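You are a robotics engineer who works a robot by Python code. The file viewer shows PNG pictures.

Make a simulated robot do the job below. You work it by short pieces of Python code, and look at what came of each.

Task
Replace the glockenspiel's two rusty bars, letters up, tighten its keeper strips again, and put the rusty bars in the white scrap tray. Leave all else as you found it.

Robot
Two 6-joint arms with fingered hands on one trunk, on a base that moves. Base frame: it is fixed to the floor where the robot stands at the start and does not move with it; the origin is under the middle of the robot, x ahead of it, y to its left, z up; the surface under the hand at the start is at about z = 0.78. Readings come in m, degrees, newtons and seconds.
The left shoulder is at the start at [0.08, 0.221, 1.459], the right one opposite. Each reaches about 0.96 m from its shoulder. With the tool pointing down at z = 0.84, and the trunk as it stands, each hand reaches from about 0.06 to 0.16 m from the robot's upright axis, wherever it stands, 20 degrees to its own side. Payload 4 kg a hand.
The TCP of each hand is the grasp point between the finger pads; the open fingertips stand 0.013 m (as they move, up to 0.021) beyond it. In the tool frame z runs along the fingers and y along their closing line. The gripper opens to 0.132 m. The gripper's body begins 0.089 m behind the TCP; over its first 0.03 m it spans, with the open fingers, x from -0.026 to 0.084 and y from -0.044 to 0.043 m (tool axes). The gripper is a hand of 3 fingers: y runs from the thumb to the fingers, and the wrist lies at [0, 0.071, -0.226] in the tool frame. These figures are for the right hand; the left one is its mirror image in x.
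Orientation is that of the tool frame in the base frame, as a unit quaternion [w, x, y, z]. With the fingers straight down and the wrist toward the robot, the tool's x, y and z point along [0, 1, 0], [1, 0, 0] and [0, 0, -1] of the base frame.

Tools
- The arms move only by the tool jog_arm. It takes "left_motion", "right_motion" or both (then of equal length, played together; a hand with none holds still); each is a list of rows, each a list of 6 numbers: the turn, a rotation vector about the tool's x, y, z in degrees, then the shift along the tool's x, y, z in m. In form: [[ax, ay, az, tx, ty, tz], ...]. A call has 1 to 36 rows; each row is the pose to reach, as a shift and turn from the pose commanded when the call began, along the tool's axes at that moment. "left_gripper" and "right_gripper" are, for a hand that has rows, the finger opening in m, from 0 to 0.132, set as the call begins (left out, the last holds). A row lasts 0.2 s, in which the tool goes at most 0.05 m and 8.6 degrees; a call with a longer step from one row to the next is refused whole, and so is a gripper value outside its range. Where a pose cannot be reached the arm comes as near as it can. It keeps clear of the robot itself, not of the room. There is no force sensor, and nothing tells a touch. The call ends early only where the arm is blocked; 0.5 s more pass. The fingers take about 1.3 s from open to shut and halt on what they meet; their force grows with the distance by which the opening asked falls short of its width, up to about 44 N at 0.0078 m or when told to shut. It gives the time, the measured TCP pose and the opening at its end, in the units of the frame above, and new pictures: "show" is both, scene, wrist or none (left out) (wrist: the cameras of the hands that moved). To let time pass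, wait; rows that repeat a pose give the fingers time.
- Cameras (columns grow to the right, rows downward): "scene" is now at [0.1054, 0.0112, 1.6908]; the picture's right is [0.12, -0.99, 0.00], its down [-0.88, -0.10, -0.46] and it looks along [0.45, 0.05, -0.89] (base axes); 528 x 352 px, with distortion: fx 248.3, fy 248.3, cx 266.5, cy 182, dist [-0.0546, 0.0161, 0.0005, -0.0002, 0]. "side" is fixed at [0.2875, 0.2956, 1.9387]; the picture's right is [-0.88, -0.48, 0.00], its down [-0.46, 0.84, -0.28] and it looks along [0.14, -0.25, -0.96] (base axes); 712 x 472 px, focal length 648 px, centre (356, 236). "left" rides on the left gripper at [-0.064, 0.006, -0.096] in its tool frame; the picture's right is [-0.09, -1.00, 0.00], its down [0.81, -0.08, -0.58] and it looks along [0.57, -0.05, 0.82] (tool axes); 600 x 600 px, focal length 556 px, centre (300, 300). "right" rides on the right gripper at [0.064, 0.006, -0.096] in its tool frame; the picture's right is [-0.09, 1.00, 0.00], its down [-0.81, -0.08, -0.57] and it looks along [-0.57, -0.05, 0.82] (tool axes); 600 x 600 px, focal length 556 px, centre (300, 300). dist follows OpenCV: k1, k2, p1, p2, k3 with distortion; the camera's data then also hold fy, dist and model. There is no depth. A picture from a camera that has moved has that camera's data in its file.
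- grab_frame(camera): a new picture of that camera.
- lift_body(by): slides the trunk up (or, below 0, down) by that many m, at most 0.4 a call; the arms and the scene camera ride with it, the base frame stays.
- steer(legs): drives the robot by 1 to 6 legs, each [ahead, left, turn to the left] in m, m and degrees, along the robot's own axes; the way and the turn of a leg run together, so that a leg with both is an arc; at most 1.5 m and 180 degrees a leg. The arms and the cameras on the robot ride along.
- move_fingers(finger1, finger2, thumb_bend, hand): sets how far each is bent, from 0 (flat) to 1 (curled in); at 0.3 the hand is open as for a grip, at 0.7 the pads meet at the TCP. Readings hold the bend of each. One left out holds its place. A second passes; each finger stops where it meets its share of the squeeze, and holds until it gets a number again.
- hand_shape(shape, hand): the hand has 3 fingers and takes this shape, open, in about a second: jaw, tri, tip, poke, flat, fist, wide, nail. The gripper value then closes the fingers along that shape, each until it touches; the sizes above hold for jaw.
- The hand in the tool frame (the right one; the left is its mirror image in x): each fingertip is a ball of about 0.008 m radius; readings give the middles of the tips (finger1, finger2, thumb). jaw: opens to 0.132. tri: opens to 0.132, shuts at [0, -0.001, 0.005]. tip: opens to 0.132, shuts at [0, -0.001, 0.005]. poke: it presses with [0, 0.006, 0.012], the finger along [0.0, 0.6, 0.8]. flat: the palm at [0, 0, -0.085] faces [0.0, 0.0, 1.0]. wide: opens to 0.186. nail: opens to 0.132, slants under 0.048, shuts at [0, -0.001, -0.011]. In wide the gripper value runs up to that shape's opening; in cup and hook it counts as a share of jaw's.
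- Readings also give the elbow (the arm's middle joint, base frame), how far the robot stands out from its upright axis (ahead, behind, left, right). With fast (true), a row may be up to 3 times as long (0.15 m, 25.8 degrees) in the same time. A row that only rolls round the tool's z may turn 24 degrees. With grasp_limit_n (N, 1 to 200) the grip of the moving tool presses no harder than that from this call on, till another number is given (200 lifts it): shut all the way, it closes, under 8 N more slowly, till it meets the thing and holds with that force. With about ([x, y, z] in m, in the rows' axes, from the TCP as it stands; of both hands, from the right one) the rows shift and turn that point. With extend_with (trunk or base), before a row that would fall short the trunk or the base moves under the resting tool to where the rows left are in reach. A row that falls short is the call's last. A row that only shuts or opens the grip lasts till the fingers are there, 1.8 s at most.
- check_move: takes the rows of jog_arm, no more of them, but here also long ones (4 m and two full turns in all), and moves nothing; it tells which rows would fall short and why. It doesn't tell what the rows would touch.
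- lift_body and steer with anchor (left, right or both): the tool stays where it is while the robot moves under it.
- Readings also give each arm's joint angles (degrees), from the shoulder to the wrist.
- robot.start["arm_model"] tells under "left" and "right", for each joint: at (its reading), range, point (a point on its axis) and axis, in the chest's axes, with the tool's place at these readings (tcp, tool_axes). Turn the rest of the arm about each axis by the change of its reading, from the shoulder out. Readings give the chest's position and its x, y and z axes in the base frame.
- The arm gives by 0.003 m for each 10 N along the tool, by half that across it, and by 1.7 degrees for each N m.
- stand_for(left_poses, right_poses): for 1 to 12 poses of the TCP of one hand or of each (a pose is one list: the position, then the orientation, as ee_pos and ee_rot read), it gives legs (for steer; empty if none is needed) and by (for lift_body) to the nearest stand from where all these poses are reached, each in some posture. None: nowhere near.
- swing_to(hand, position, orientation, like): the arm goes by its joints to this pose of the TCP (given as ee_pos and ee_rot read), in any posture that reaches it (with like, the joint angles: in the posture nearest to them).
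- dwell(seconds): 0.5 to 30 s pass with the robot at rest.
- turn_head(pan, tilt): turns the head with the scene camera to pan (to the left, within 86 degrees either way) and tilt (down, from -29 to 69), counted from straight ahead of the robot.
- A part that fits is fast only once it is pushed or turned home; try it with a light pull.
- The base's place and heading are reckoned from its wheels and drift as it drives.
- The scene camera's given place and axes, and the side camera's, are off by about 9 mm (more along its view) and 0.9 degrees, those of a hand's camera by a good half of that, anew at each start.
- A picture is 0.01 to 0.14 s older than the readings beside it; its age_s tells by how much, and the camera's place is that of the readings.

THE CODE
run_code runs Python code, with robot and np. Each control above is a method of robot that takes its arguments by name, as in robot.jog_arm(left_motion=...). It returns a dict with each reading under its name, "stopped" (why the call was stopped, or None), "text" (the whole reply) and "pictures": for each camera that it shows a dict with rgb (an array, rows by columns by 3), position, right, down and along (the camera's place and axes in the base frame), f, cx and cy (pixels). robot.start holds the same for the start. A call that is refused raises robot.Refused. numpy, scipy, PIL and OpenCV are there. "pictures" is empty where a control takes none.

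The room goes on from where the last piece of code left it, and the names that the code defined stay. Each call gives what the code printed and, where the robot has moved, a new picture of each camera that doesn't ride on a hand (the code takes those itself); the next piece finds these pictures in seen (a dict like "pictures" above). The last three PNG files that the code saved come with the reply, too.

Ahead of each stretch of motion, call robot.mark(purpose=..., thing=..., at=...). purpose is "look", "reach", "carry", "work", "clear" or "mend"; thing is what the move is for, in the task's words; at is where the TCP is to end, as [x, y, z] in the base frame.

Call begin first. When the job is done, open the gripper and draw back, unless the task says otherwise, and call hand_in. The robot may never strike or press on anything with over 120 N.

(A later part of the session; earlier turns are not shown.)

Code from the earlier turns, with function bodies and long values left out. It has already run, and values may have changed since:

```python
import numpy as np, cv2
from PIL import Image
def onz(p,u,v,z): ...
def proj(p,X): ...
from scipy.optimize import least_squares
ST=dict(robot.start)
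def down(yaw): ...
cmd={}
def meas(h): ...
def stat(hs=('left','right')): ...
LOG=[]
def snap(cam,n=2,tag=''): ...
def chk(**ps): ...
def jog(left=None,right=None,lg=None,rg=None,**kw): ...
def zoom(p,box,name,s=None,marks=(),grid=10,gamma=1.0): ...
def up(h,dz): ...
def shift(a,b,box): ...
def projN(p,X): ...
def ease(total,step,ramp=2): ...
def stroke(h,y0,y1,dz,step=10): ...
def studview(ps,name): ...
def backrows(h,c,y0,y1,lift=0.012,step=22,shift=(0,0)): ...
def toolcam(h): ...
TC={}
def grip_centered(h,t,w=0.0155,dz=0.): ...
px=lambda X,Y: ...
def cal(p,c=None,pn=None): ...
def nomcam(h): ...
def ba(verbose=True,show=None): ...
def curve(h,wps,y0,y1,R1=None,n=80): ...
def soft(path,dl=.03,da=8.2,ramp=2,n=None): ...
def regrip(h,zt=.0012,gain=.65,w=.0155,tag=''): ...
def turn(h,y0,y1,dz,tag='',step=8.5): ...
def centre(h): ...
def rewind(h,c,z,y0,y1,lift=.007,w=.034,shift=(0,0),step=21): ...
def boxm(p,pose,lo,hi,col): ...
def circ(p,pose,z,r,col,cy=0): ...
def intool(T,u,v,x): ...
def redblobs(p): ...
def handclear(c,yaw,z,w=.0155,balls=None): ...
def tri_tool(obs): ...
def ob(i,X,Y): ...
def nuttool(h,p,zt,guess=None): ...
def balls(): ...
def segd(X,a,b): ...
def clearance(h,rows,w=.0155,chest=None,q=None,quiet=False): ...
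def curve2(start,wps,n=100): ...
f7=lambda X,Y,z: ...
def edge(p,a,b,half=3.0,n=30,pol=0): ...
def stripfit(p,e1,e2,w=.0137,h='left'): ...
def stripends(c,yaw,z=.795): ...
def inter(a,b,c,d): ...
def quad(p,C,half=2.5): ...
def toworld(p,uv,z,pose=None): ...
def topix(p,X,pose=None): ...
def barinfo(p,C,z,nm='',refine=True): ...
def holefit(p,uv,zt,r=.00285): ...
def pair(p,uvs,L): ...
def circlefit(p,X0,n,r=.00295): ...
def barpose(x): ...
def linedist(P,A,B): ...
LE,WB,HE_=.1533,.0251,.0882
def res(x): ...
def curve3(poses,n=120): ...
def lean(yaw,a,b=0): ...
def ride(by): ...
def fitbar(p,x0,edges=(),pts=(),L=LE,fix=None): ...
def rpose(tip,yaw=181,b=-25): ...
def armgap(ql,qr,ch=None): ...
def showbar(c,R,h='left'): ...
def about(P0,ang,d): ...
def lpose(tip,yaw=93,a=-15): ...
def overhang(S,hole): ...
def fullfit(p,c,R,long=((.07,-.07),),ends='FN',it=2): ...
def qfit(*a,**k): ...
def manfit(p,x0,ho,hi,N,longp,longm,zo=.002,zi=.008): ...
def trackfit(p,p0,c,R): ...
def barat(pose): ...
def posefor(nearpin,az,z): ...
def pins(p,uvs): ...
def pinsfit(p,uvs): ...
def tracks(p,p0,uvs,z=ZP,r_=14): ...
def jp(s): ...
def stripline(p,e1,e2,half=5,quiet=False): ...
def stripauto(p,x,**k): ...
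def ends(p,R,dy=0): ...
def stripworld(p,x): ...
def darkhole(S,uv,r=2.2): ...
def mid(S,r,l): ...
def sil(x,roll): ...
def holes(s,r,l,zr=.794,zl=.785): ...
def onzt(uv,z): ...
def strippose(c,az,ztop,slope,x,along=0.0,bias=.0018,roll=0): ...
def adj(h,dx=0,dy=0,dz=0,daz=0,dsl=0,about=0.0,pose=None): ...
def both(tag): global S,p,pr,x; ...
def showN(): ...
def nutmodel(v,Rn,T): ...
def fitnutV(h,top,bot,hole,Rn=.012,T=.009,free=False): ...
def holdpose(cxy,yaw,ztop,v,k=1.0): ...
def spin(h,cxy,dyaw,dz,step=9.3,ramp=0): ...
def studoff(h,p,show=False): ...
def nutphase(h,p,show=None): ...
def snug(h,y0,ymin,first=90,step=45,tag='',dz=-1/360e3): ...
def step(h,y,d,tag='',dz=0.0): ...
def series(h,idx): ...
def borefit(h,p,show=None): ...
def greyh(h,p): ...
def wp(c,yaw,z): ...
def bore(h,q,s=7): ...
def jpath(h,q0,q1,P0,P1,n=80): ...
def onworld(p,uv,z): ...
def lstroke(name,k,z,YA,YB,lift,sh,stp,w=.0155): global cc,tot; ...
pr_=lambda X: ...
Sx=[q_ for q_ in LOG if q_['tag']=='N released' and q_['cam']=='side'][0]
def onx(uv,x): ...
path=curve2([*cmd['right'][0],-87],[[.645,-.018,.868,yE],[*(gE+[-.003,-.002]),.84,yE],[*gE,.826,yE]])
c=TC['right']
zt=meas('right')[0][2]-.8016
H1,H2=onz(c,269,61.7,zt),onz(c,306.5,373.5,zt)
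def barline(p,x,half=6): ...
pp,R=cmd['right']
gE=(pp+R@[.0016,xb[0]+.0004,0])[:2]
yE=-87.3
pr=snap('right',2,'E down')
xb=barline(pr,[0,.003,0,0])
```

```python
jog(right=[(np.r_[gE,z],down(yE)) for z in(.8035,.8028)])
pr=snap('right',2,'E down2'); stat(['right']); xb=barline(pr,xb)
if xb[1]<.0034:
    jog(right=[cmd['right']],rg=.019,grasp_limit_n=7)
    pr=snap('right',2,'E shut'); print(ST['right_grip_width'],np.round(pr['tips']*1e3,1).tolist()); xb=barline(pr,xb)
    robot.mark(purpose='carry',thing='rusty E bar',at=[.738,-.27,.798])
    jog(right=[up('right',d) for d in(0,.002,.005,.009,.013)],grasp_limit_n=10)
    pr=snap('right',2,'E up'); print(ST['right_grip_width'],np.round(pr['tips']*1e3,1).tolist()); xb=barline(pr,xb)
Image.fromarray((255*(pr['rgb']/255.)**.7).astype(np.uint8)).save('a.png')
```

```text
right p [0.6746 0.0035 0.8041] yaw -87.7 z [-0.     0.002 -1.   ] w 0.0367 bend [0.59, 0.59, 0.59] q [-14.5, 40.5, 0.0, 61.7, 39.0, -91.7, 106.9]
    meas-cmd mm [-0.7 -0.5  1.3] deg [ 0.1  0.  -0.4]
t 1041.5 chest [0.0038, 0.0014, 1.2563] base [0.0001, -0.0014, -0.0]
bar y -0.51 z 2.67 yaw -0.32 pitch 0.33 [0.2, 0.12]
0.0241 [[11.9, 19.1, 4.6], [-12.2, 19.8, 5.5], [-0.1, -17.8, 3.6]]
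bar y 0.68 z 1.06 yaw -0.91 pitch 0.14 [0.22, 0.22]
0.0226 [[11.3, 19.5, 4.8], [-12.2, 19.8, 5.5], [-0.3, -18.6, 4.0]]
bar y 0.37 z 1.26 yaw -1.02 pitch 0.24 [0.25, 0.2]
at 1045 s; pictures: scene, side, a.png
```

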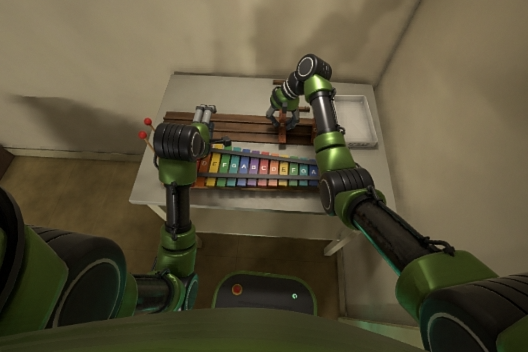

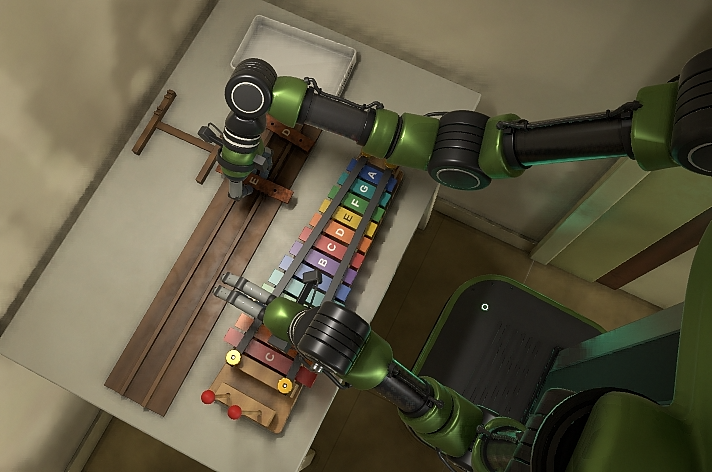

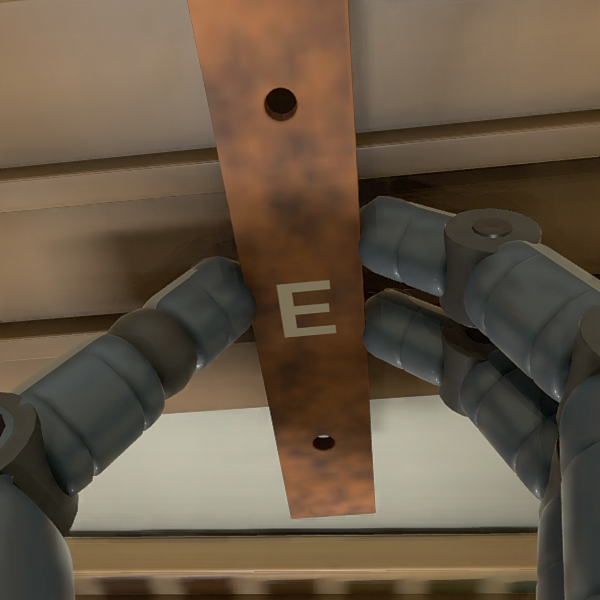

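```python
P0=cmd['right'][0]; tE=np.array([.738,-.266])
path=curve2([*P0,yE],[[*(P0[:2]+[0,-.008]),.838,yE],[.69,-.11,.856,-86],[.725,-.225,.856,-84.5],[*(tE+[-.001,.005]),.848,-84],[*tE,.838,-84]])
rows=soft(path,dl=.025,da=7,ramp=3); r=chk(right=rows+[(np.r_[tE+[0,-.006],.798],down(-84))]); print(len(rows))
assert 'every row' in r['text']
jog(right=rows); stat(['right'])
pr=snap('right',2,'E over tray'); xb=barline(pr,xb); S=snap('side',2,'E over tray')
Image.fromarray((255*(pr['rgb']/255.)**.7).astype(np.uint8)).resize((1200,1200),Image.BICUBIC).save('a.png')
```

```text
every row is in reach
right fingertips at the last pose, as now bent (base frame): [[0.751, -0.29, 0.794], [0.728, -0.293, 0.794], [0.736, -0.254, 0.795]]
16
right p [ 0.7383 -0.2673  0.8398] yaw -84.3 z [ 0.0021 -0.0019 -1.    ] w 0.0226 bend [0.63, 0.63, 0.64] q [10.0, 54.4, 0.0, 41.8, 39.8, -104.6, 81.6]
    meas-cmd mm [ 0.3 -1.3  1.8] deg [-0.1 -0.1 -0.3]
t 1048.7 chest [0.0037, -0.0005, 1.2559] base [0.0001, -0.0014, -0.0]
bar y 0.40 z 1.15 yaw -1.00 pitch -0.35 [0.32, 0.11]
at 1049 s; pictures: scene, side, a.png
```

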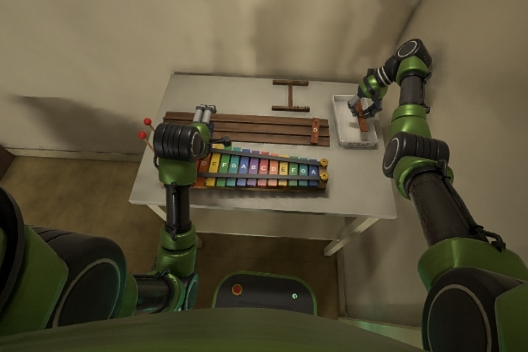

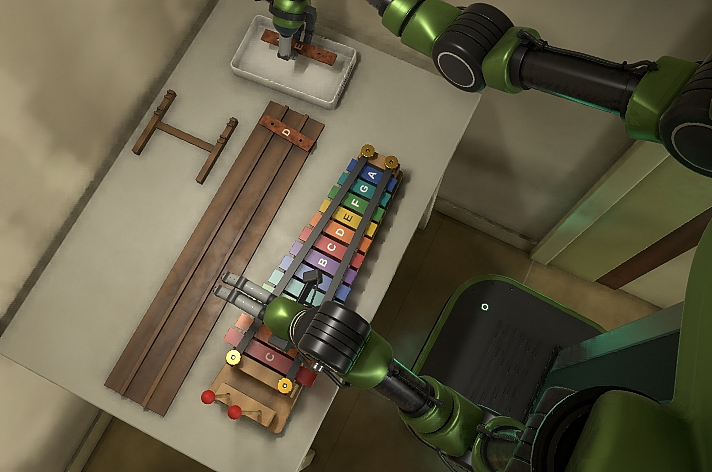

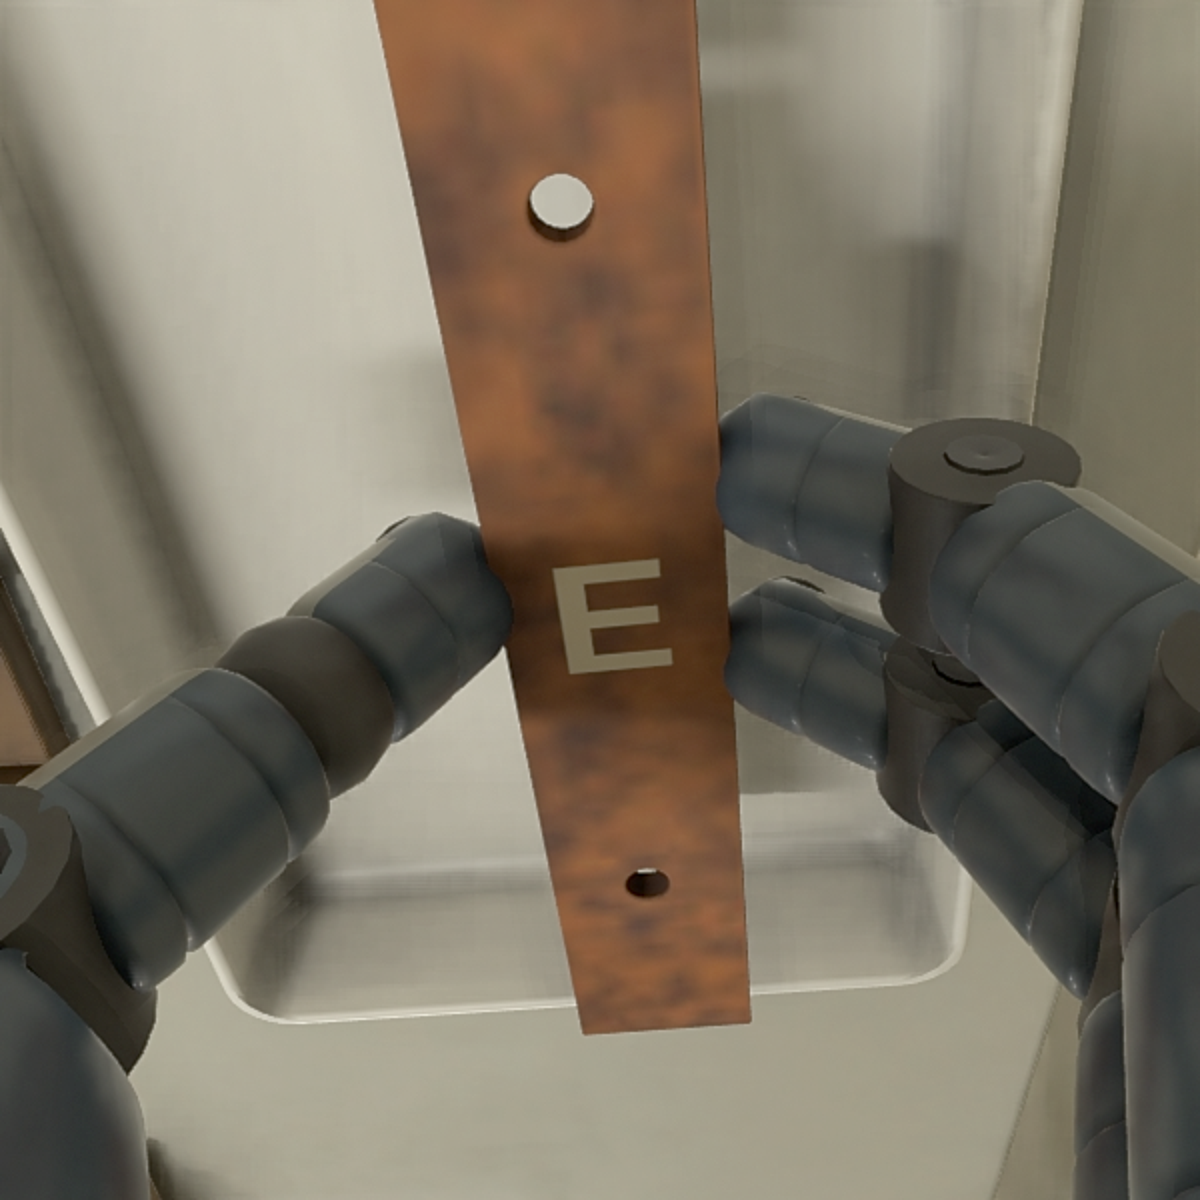

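```python
c=TC['right']; pm,Rm=pr['tcp']; s=cal(Sx)
for z in(.812,.816,.82,.824):
    T_=[np.round(onz(c,*u,pm[2]-z)[:2]*1e3,1).tolist() for u in[(535,5),(512,205),(481,445),(6,255),(52,357),(110,477),(150,508),(440,490)]]
    Wd=[Rm.T@(onz(s,*u,z)+[0,0,0]-pm) for u in[(255.5,13),(357.5,49.5),(330.5,104),(228.5,64.5)]]
    print(z,T_,'\n     side',[np.round(w_[:2]*1e3,1).tolist() for w_ in Wd])
print('floor',[np.round(onz(c,*u,pm[2]-.783)[:2]*1e3,1).tolist() for u in[(160,441),(420,425),(20,120),(95,300),(472,130),(440,420)]])
```

```text
0.812 [[47.9, 51.0], [4.0, 51.9], [-84.5, 52.6], [1.7, -77.3], [-33.4, -77.5], [-89.6, -76.5], [-108.7, -66.9], [-107.7, 40.2]] 
     side [[117.2, 52.6], [-105.0, 56.1], [-104.5, -74.4], [114.7, -74.3]]
0.816 [[48.5, 49.6], [6.0, 50.5], [-79.6, 51.1], [3.8, -74.6], [-30.1, -74.8], [-84.6, -73.8], [-103.1, -64.5], [-102.1, 39.1]] 
     side [[115.4, 50.3], [-106.0, 53.7], [-105.5, -76.3], [112.9, -76.2]]
0.82 [[49.2, 48.1], [8.0, 49.0], [-74.7, 49.6], [5.9, -72.0], [-26.9, -72.2], [-79.5, -71.2], [-97.4, -62.2], [-96.5, 38.0]] 
     side [[113.6, 47.9], [-107.0, 51.4], [-106.5, -78.2], [111.1, -78.1]]
0.824 [[49.8, 46.7], [10.1, 47.5], [-69.9, 48.1], [8.0, -69.3], [-23.7, -69.5], [-74.5, -68.6], [-91.8, -59.9], [-90.9, 36.9]] 
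     side [[111.8, 45.6], [-108.0, 49.0], [-107.6, -80.0], [109.3, -79.9]]
floor [[-105.2, -68.3], [-105.3, 38.0], [27.7, -75.7], [-33.5, -73.5], [13.4, 48.7], [-103.2, 45.9]]
at 1049 s; pictures: none, as the robot has not moved
```

```python
pp,R=cmd['right']; tE=(pp+R@[.003,0,0])[:2]
jog(right=[(np.r_[tE,z],R) for z in(.833,.823,.812,.803,.798,.7962)]); stat(['right'])
robot.mark(purpose='clear',thing='rusty E bar',at=[*tE,.85])
jog(right=[cmd['right']]*2,rg=.031)
pr=snap('right',2,'E in tray'); Image.fromarray((255*(pr['rgb']/255.)**.7).astype(np.uint8)).save('a.png'); stat(['right'])
```

```text
right p [ 0.7398 -0.2663  0.7985] yaw -84.3 z [ 0.0041 -0.0018 -1.    ] w 0.0226 bend [0.63, 0.63, 0.64] q [9.9, 56.7, 0.0, 30.2, 38.7, -97.3, 75.7]
    meas-cmd mm [-1.2 -0.6  2.3] deg [-0.1 -0.2 -0.3]
t 1050.2 chest [0.0041, -0.001, 1.2552] base [0.0001, -0.0014, -0.0]
right p [ 0.7399 -0.2662  0.7984] yaw -84.3 z [ 0.0041 -0.0018 -1.    ] w 0.03 bend [0.61, 0.62, 0.61] q [9.9, 56.8, 0.0, 30.1, 38.6, -97.3, 75.6]
    meas-cmd mm [-1.1 -0.5  2.2] deg [-0.1 -0.2 -0.3]
t 1051.7 chest [0.0042, -0.001, 1.2551] base [0.0001, -0.0014, -0.0]
at 1052 s; pictures: scene, side, a.png
```

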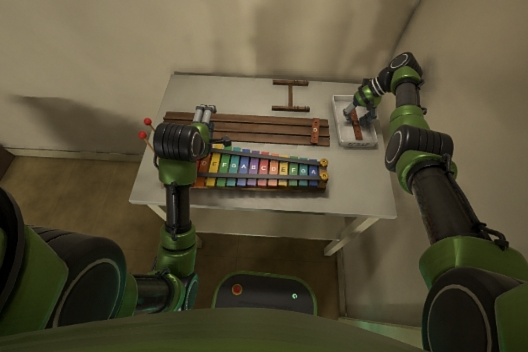

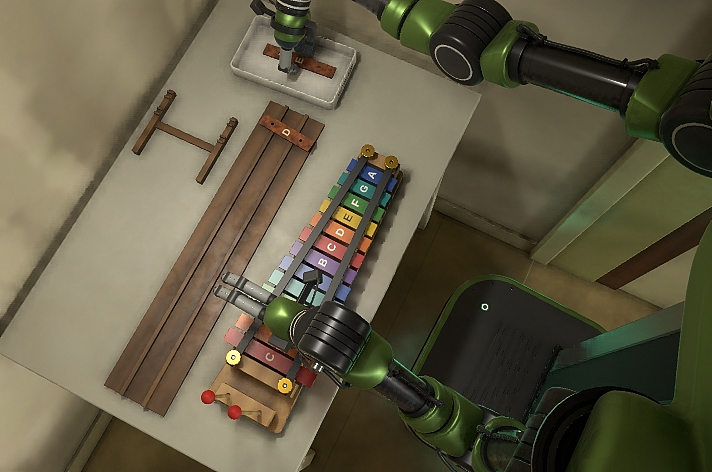

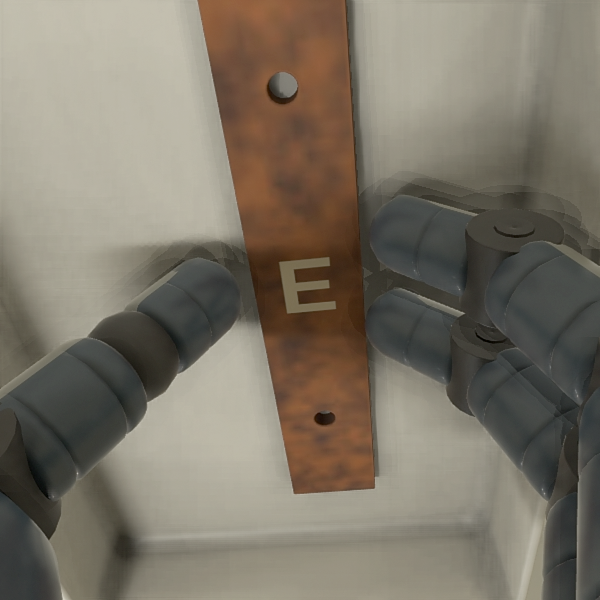

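```python
xE=barline(pr,[0.001,.010,0,0]); pp,R=cmd['right']; cE=pp+R@[0,xE[0],0]; print(cE)
jog(right=[(np.r_[tE+[0,.0005*i],z],R) for i,z in enumerate((.80,.809,.822,.836))])
robot.mark(purpose='reach',thing='rusty D bar',at=[.681,-.118,.803])
gD=np.array([.680,-.1168]); yD=-93.3
path=curve2([*cmd['right'][0],-84],[[.733,-.245,.851,-85],[.70,-.16,.85,-90],[*(gD+[.002,-.004]),.836,yD],[*gD,.826,yD]])
jog(right=soft(path,dl=.025,da=7,ramp=2),rg=.036); stat(['right'])
pr=snap('right',2,'D over'); xb=barline(pr,[0,.026,0,0],half=10)
Image.fromarray((255*(pr['rgb']/255.)**.7).astype(np.uint8)).resize((1200,1200),Image.BICUBIC).save('a.png')
```

```text
bar y 0.84 z 9.16 yaw -0.98 pitch -1.31 [0.28, 0.09]
[ 0.7411 -0.2665  0.7962]
right p [ 0.6793 -0.1173  0.8257] yaw -93.3 z [ 0.004  -0.0001 -1.    ] w 0.0356 bend [0.59, 0.59, 0.59] q [-3.2, 37.2, 0.0, 71.5, 40.4, -99.9, 106.8]
    meas-cmd mm [-0.7 -0.5 -0.3] deg [-0.  -0.2 -0. ]
t 1055.3 chest [0.0041, -0.0006, 1.2551] base [0.0001, -0.0014, -0.0]
bar y -2.01 z 26.72 yaw 1.17 pitch 6.78 [1.01, 1.0]
at 1055 s; pictures: scene, side, a.png
```

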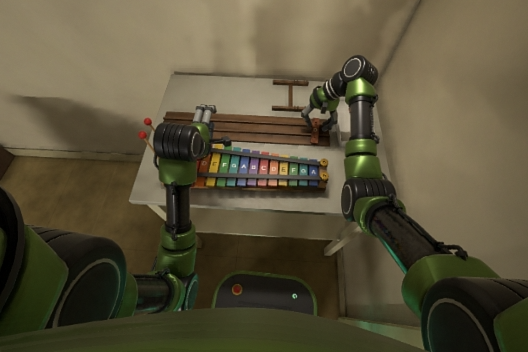

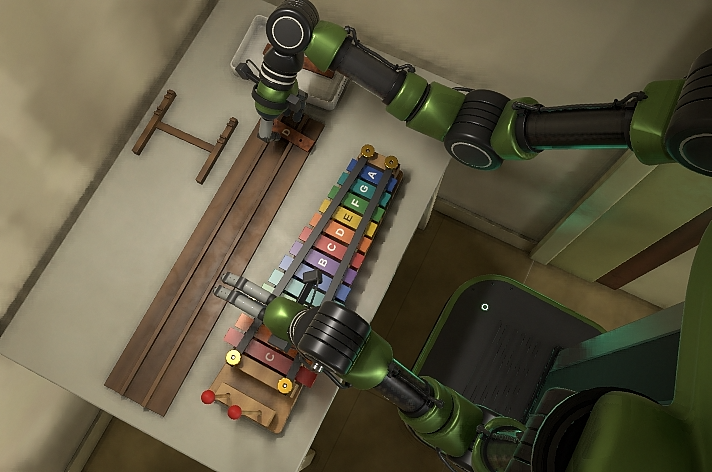

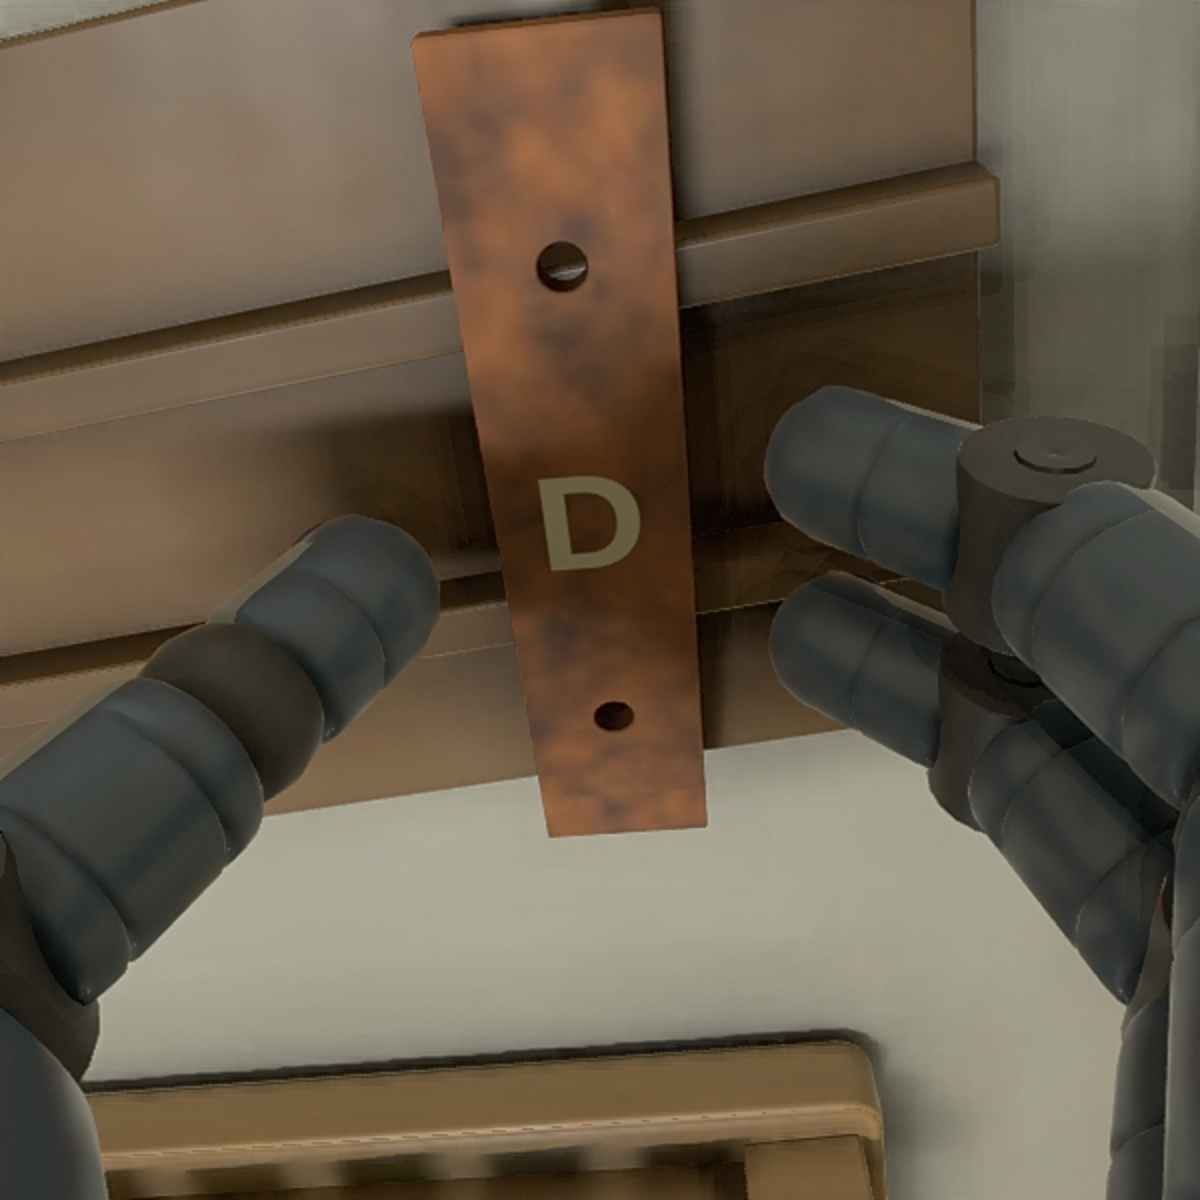

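```python
c=TC['right']; zt=meas('right')[0][2]-.8016
H1,H2=onz(c,281,133,zt),onz(c,307,358,zt); print(np.round(H1*1e3,1),np.round(H2*1e3,1),'mid',np.round((H1+H2)*500,1),'ang',np.degrees(np.arctan2(*(H1-H2)[1::-1])))
xb=barline(pr,[-.002,zt,0,0],half=5)
for uv in[(345,153),(400,142.5),(450,132.5),(352,281),(352,306),(385,300),(225,304.5),(200,181.5)]: print(uv,np.round(onz(c,*uv,zt+.005)*1e3,1))
```

```text
[28.1 -2.3 24.1] [-37.5  -2.1  24.1] mid [-4.7 -2.2 24.1] ang -0.13420733902525733
bar y -2.36 z 25.44 yaw -0.17 pitch 0.77 [0.14, 0.24]
(345, 153) [20.4 11.8 29.1]
(400, 142.5) [21.7 24.6 29.1]
(450, 132.5) [23.  36.  29.1]
(352, 281) [-15.5  12.1  29.1]
(352, 306) [-23.9  11.7  29.1]
(385, 300) [-22.7  20.9  29.1]
(225, 304.5) [-20.1 -23.6  29.1]
(200, 181.5) [ 16.5 -23.4  29.1]
at 1055 s; pictures: none, as the robot has not moved
```

```python
pp,R=cmd['right']; gD=(pp+R@[.0036,xb[0]+.0003,0])[:2]
jog(right=[(np.r_[gD,z],down(yD)) for z in(.823,.816,.809,.805,.8032)]); stat(['right'])
pr=snap('right',2,'D down'); xb=barline(pr,[0,.003,0,0]); print(np.round(pr['tips']*1e3,1).tolist())
if xb[1]<.0034 and abs(xb[0])<.002:
    jog(right=[cmd['right']],rg=.019,grasp_limit_n=7)
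    pr=snap('right',2,'D shut'); print(ST['right_grip_width'],np.round(pr['tips']*1e3,1).tolist()); xb=barline(pr,xb)
    robot.mark(purpose='carry',thing='rusty D bar',at=[.738,-.24,.803])
    jog(right=[up('right',d) for d in(0,.002,.005,.009,.013)],grasp_limit_n=10)
    pr=snap('right',2,'D up'); print(ST['right_grip_width'],np.round(pr['tips']*1e3,1).tolist()); xb=barline(pr,xb)
Image.fromarray((255*(pr['rgb']/255.)**.7).astype(np.uint8)).save('a.png')
```

```text
right p [ 0.683  -0.1151  0.8057] yaw -93.3 z [ 0.004  -0.0001 -1.    ] w 0.0357 bend [0.59, 0.59, 0.59] q [-3.4, 37.2, 0.0, 67.8, 40.0, -97.0, 104.6]
    meas-cmd mm [-0.7 -0.1  2.5] deg [-0.  -0.2 -0. ]
t 1056.7 chest [0.0039, -0.0005, 1.2552] base [0.0001, -0.0014, -0.0]
bar y 0.15 z 3.94 yaw -0.10 pitch 0.22 [0.13, 0.18]
[[11.6, 25.3, 4.5], [-11.6, 25.7, 4.3], [-0.1, -26.8, 4.6]]
at 1057 s; pictures: scene, side, a.png
```

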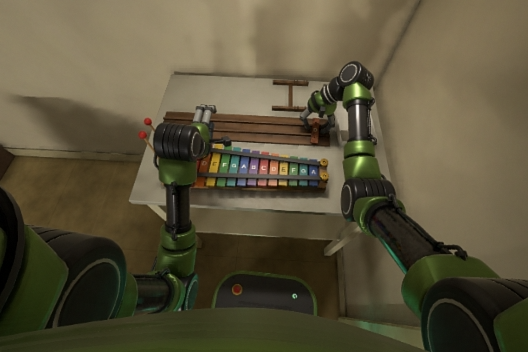

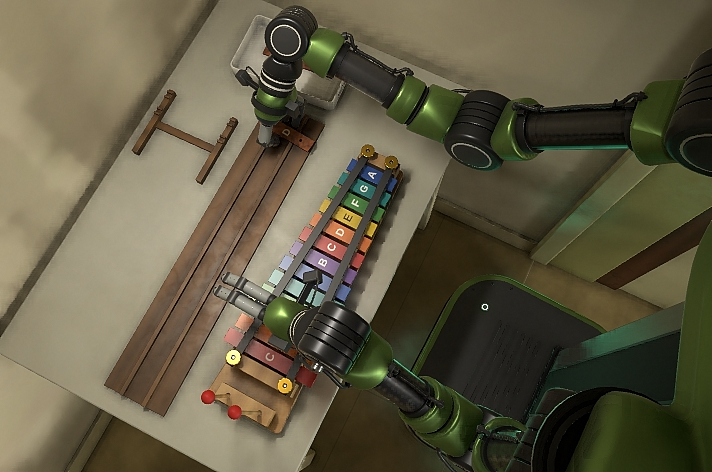

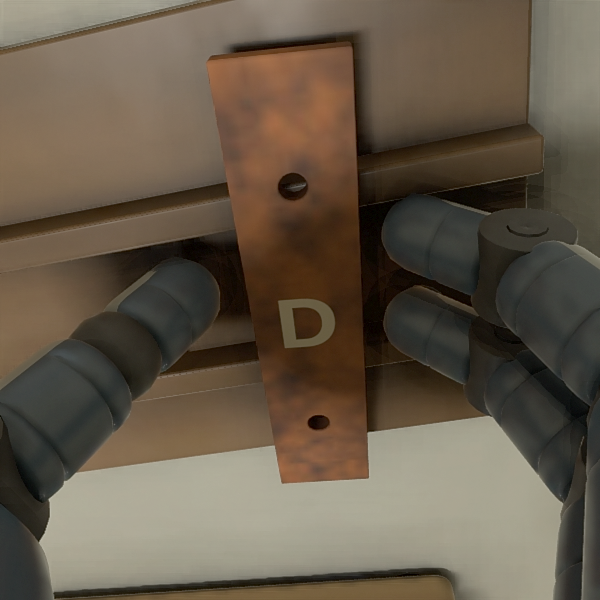

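```python
jog(right=[(np.r_[gD,z],down(yD)) for z in(.802,.8015)]); stat(['right'])
pr=snap('right',2,'D down2'); xb=barline(pr,xb)
if xb[1]<.0035 and abs(xb[0])<.002:
    jog(right=[cmd['right']],rg=.019,grasp_limit_n=7)
    pr=snap('right',2,'D shut'); print(ST['right_grip_width'],np.round(pr['tips']*1e3,1).tolist()); xb=barline(pr,xb)
    robot.mark(purpose='carry',thing='rusty D bar',at=[.738,-.24,.803])
    jog(right=[up('right',d) for d in(0,.003,.006,.01,.014)],grasp_limit_n=10)
    pr=snap('right',2,'D up'); print(ST['right_grip_width'],np.round(pr['tips']*1e3,1).tolist()); xb=barline(pr,xb)
Image.fromarray((255*(pr['rgb']/255.)**.7).astype(np.uint8)).save('a.png')
```

```text
right p [ 0.6832 -0.115   0.8024] yaw -93.3 z [ 0.0039 -0.0021 -1.    ] w 0.0345 bend [0.59, 0.59, 0.59] q [-3.4, 37.2, 0.0, 67.6, 39.9, -96.8, 104.4]
    meas-cmd mm [-0.5 -0.   0.9] deg [-0.1 -0.2 -0. ]
t 1057.5 chest [0.0039, -0.0005, 1.2551] base [0.0001, -0.0014, -0.0]
bar y 0.19 z 1.80 yaw -0.07 pitch 0.34 [0.15, 0.18]
0.0222 [[11.5, 20.1, 5.1], [-11.6, 19.4, 4.9], [0.2, -17.8, 4.0]]
bar y 0.32 z 1.43 yaw 1.68 pitch -0.02 [0.23, 0.2]
0.0221 [[12.5, 19.1, 5.4], [-11.6, 19.4, 4.9], [0.0, -17.8, 2.9]]
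bar y 0.06 z 1.03 yaw 1.16 pitch -2.02 [0.24, 0.11]
at 1060 s; pictures: scene, side, a.png
```

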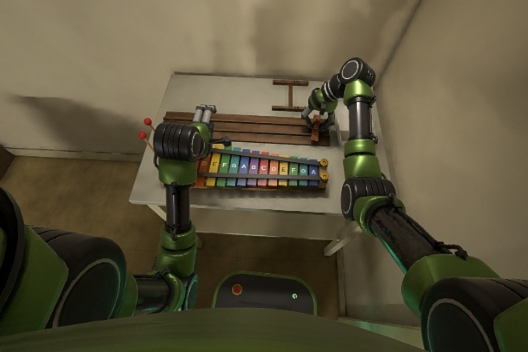

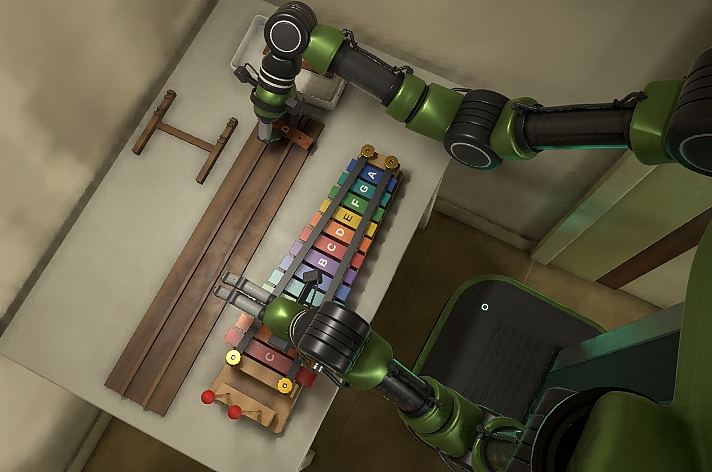

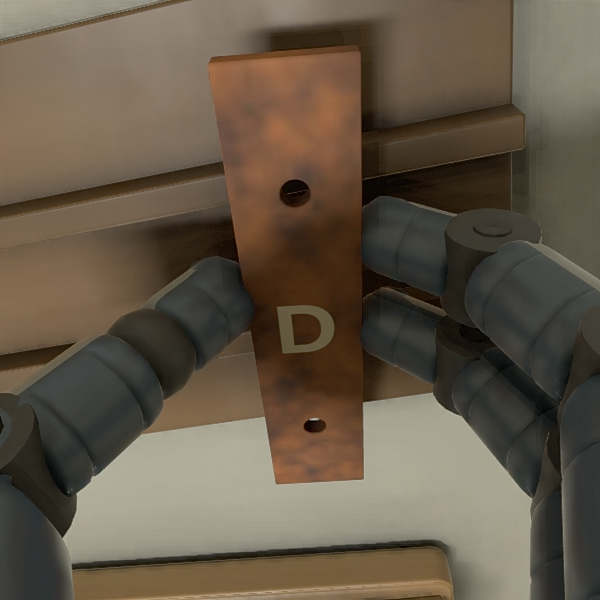

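```python
import inspect
print(cmd)
stat()
```

```text
{'left': (array([0.56, 0.21, 0.95]), array([[ 0.    ,  0.342 ,  0.9397],
       [ 1.    , -0.    , -0.    ],
       [ 0.    ,  0.9397, -0.342 ]])), 'right': (array([ 0.6837, -0.115 ,  0.8155]), array([[ 0.9983, -0.0576,  0.    ],
       [-0.0576, -0.9983,  0.    ],
       [ 0.    ,  0.    , -1.    ]]))}
left p [0.5602 0.212  0.949 ] yaw -1.0 z [ 0.9391  0.0061 -0.3437] w 0.0302 bend [0.61, 0.61, 0.61] q [-2.0, -2.7, 0.0, 137.7, -1.5, -104.9, 1.3]
    meas-cmd mm [ 0.2  2.  -1. ] deg [0.4 0.1 0.2]
right p [ 0.6828 -0.1141  0.8174] yaw -93.3 z [ 0.004  -0.0001 -1.    ] w 0.0221 bend [0.63, 0.64, 0.64] q [-3.4, 37.4, 0.0, 69.5, 40.2, -98.3, 105.8]
    meas-cmd mm [-0.9  0.9  1.9] deg [-0.  -0.2 -0. ]
t 1060.1 chest [0.0042, -0.0006, 1.2551] base [0.0001, -0.0014, -0.0]
at 1060 s; pictures: none, as the robot has not moved
```

```python
ps_=snap('side',2); pc_=snap('scene',2); pr_=snap('right',2)
Image.fromarray(ps_['rgb']).resize((1424,944),Image.BICUBIC).save('a_side.png')
Image.fromarray(pc_['rgb']).resize((1584,1056),Image.BICUBIC).save('a_scene.png')
Image.fromarray(pr_['rgb']).resize((900,900),Image.BICUBIC).save('a_right.png')
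xb=barline(pr_,xb)
print(tE,cE)
```

```text
bar y 0.06 z 1.03 yaw 1.18 pitch -1.81 [0.24, 0.2]
[ 0.741  -0.2657] [ 0.7411 -0.2665  0.7962]
at 1060 s; pictures: a_side.png, a_scene.png, a_right.png
```

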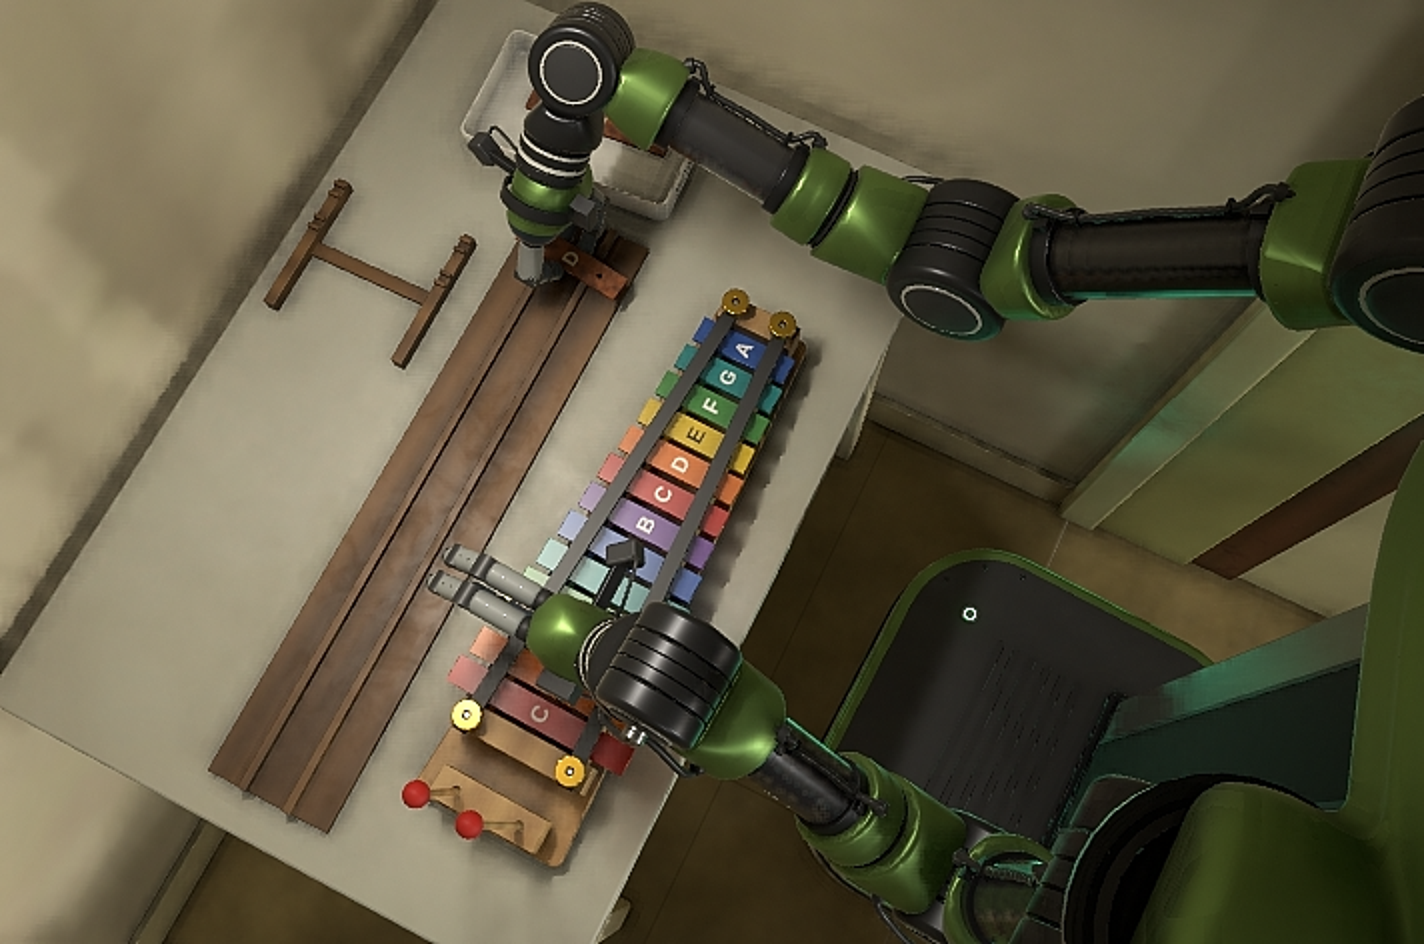

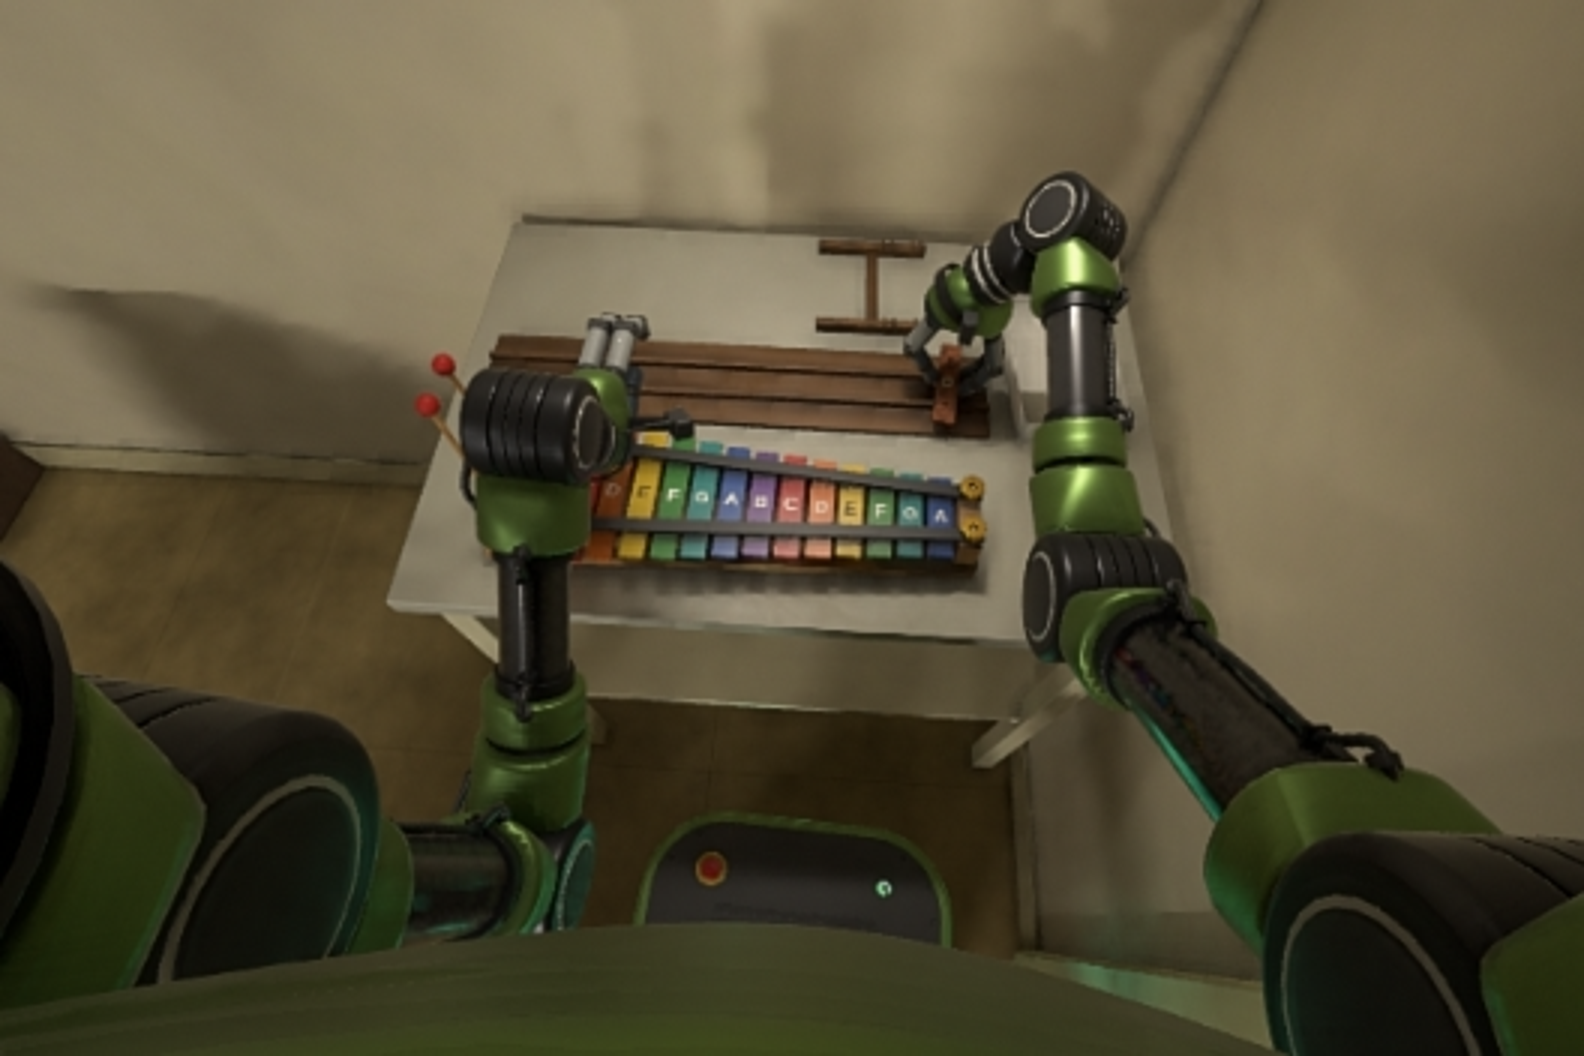

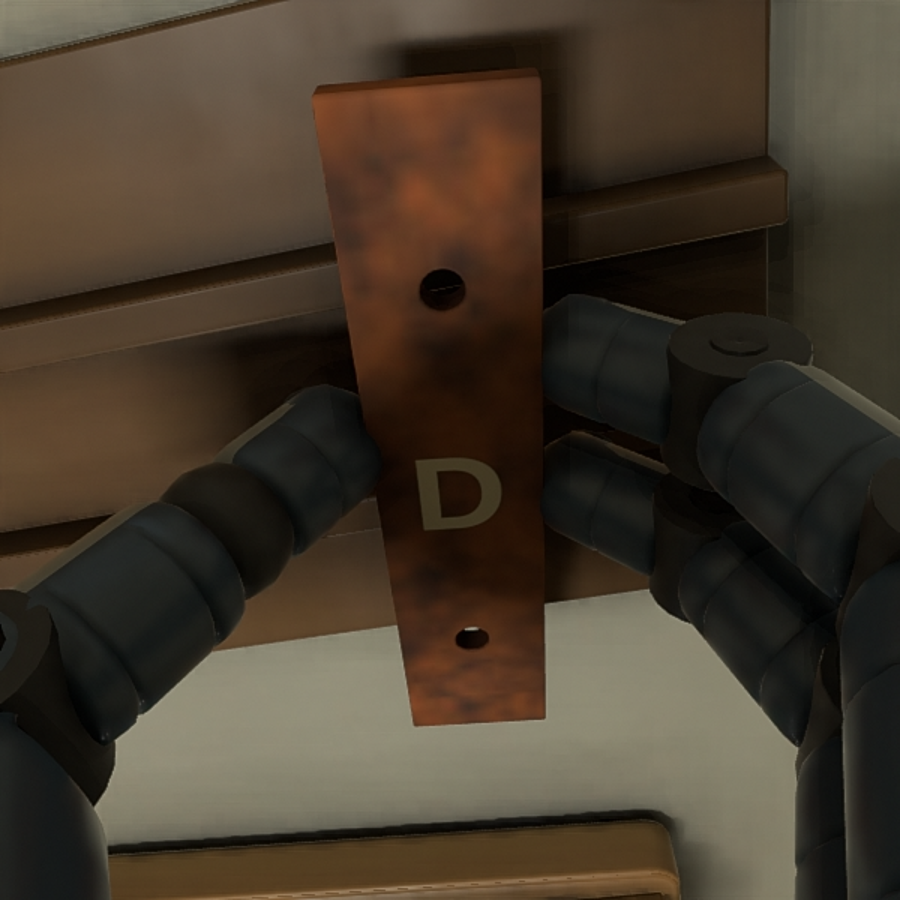

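```python
robot.mark(purpose='carry',thing='rusty bar D',at=[0.742,-0.240,0.801])
p0=cmd['right'][0]
path=curve2([*p0,-93.3],[[0.688,-0.122,0.843,-92.5],[0.715,-0.18,0.853,-89],[0.740,-0.234,0.849,-85.5],[0.742,-0.240,0.836,-85]])
rows=soft(path,dl=.018,da=4,ramp=2)
print(len(rows))
r=chk(right=rows)
```

```text
12
every row is in reach
right fingertips at the last pose, as now bent (base frame): [[0.755, -0.258, 0.832], [0.731, -0.26, 0.832], [0.74, -0.222, 0.834]]
at 1060 s; pictures: scene, side
```

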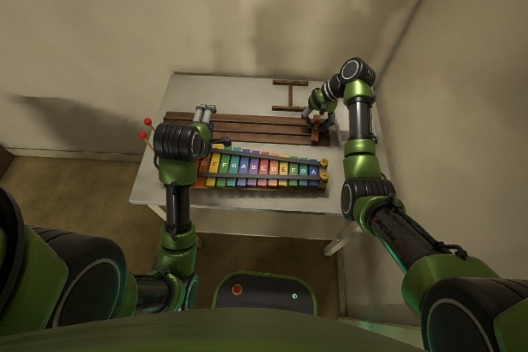

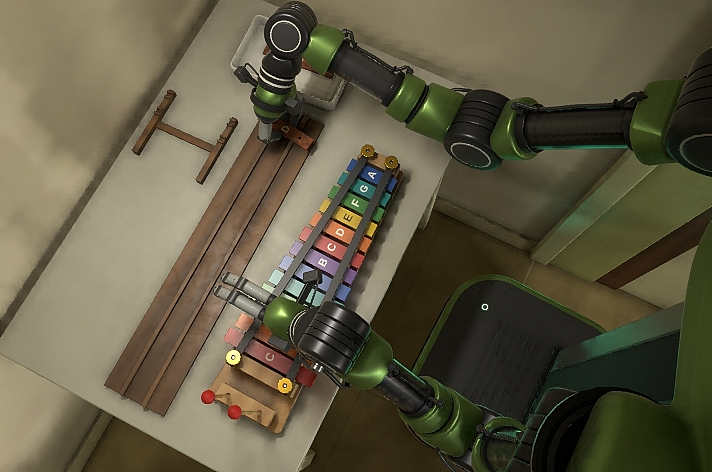

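```python
jog(right=rows); stat(('right',))
pr_=snap('right',2); ps_=snap('side',2)
xb=barline(pr_,xb)
Image.fromarray((255*(pr_['rgb']/255.)**.8).astype(np.uint8)).resize((1200,1200),Image.BICUBIC).save('a_right.png')
zoom(ps_,(210,0,400,150),'a_side.png',s=6)
```

```text
right p [ 0.7413 -0.2411  0.8368] yaw -85.1 z [ 0.0059  0.0023 -1.    ] w 0.0223 bend [0.63, 0.63, 0.63] q [7.7, 53.9, 0.0, 42.3, 40.2, -102.5, 84.0]
    meas-cmd mm [-0.7 -1.1  0.8] deg [ 0.1 -0.3 -0.1]
t 1063.1 chest [0.0046, -0.001, 1.2551] base [0.0001, -0.0014, -0.0]
bar y 0.14 z 1.35 yaw 1.33 pitch -1.49 [0.26, 0.1]
at 1063 s; pictures: scene, side, a_right.png, a_side.png
```

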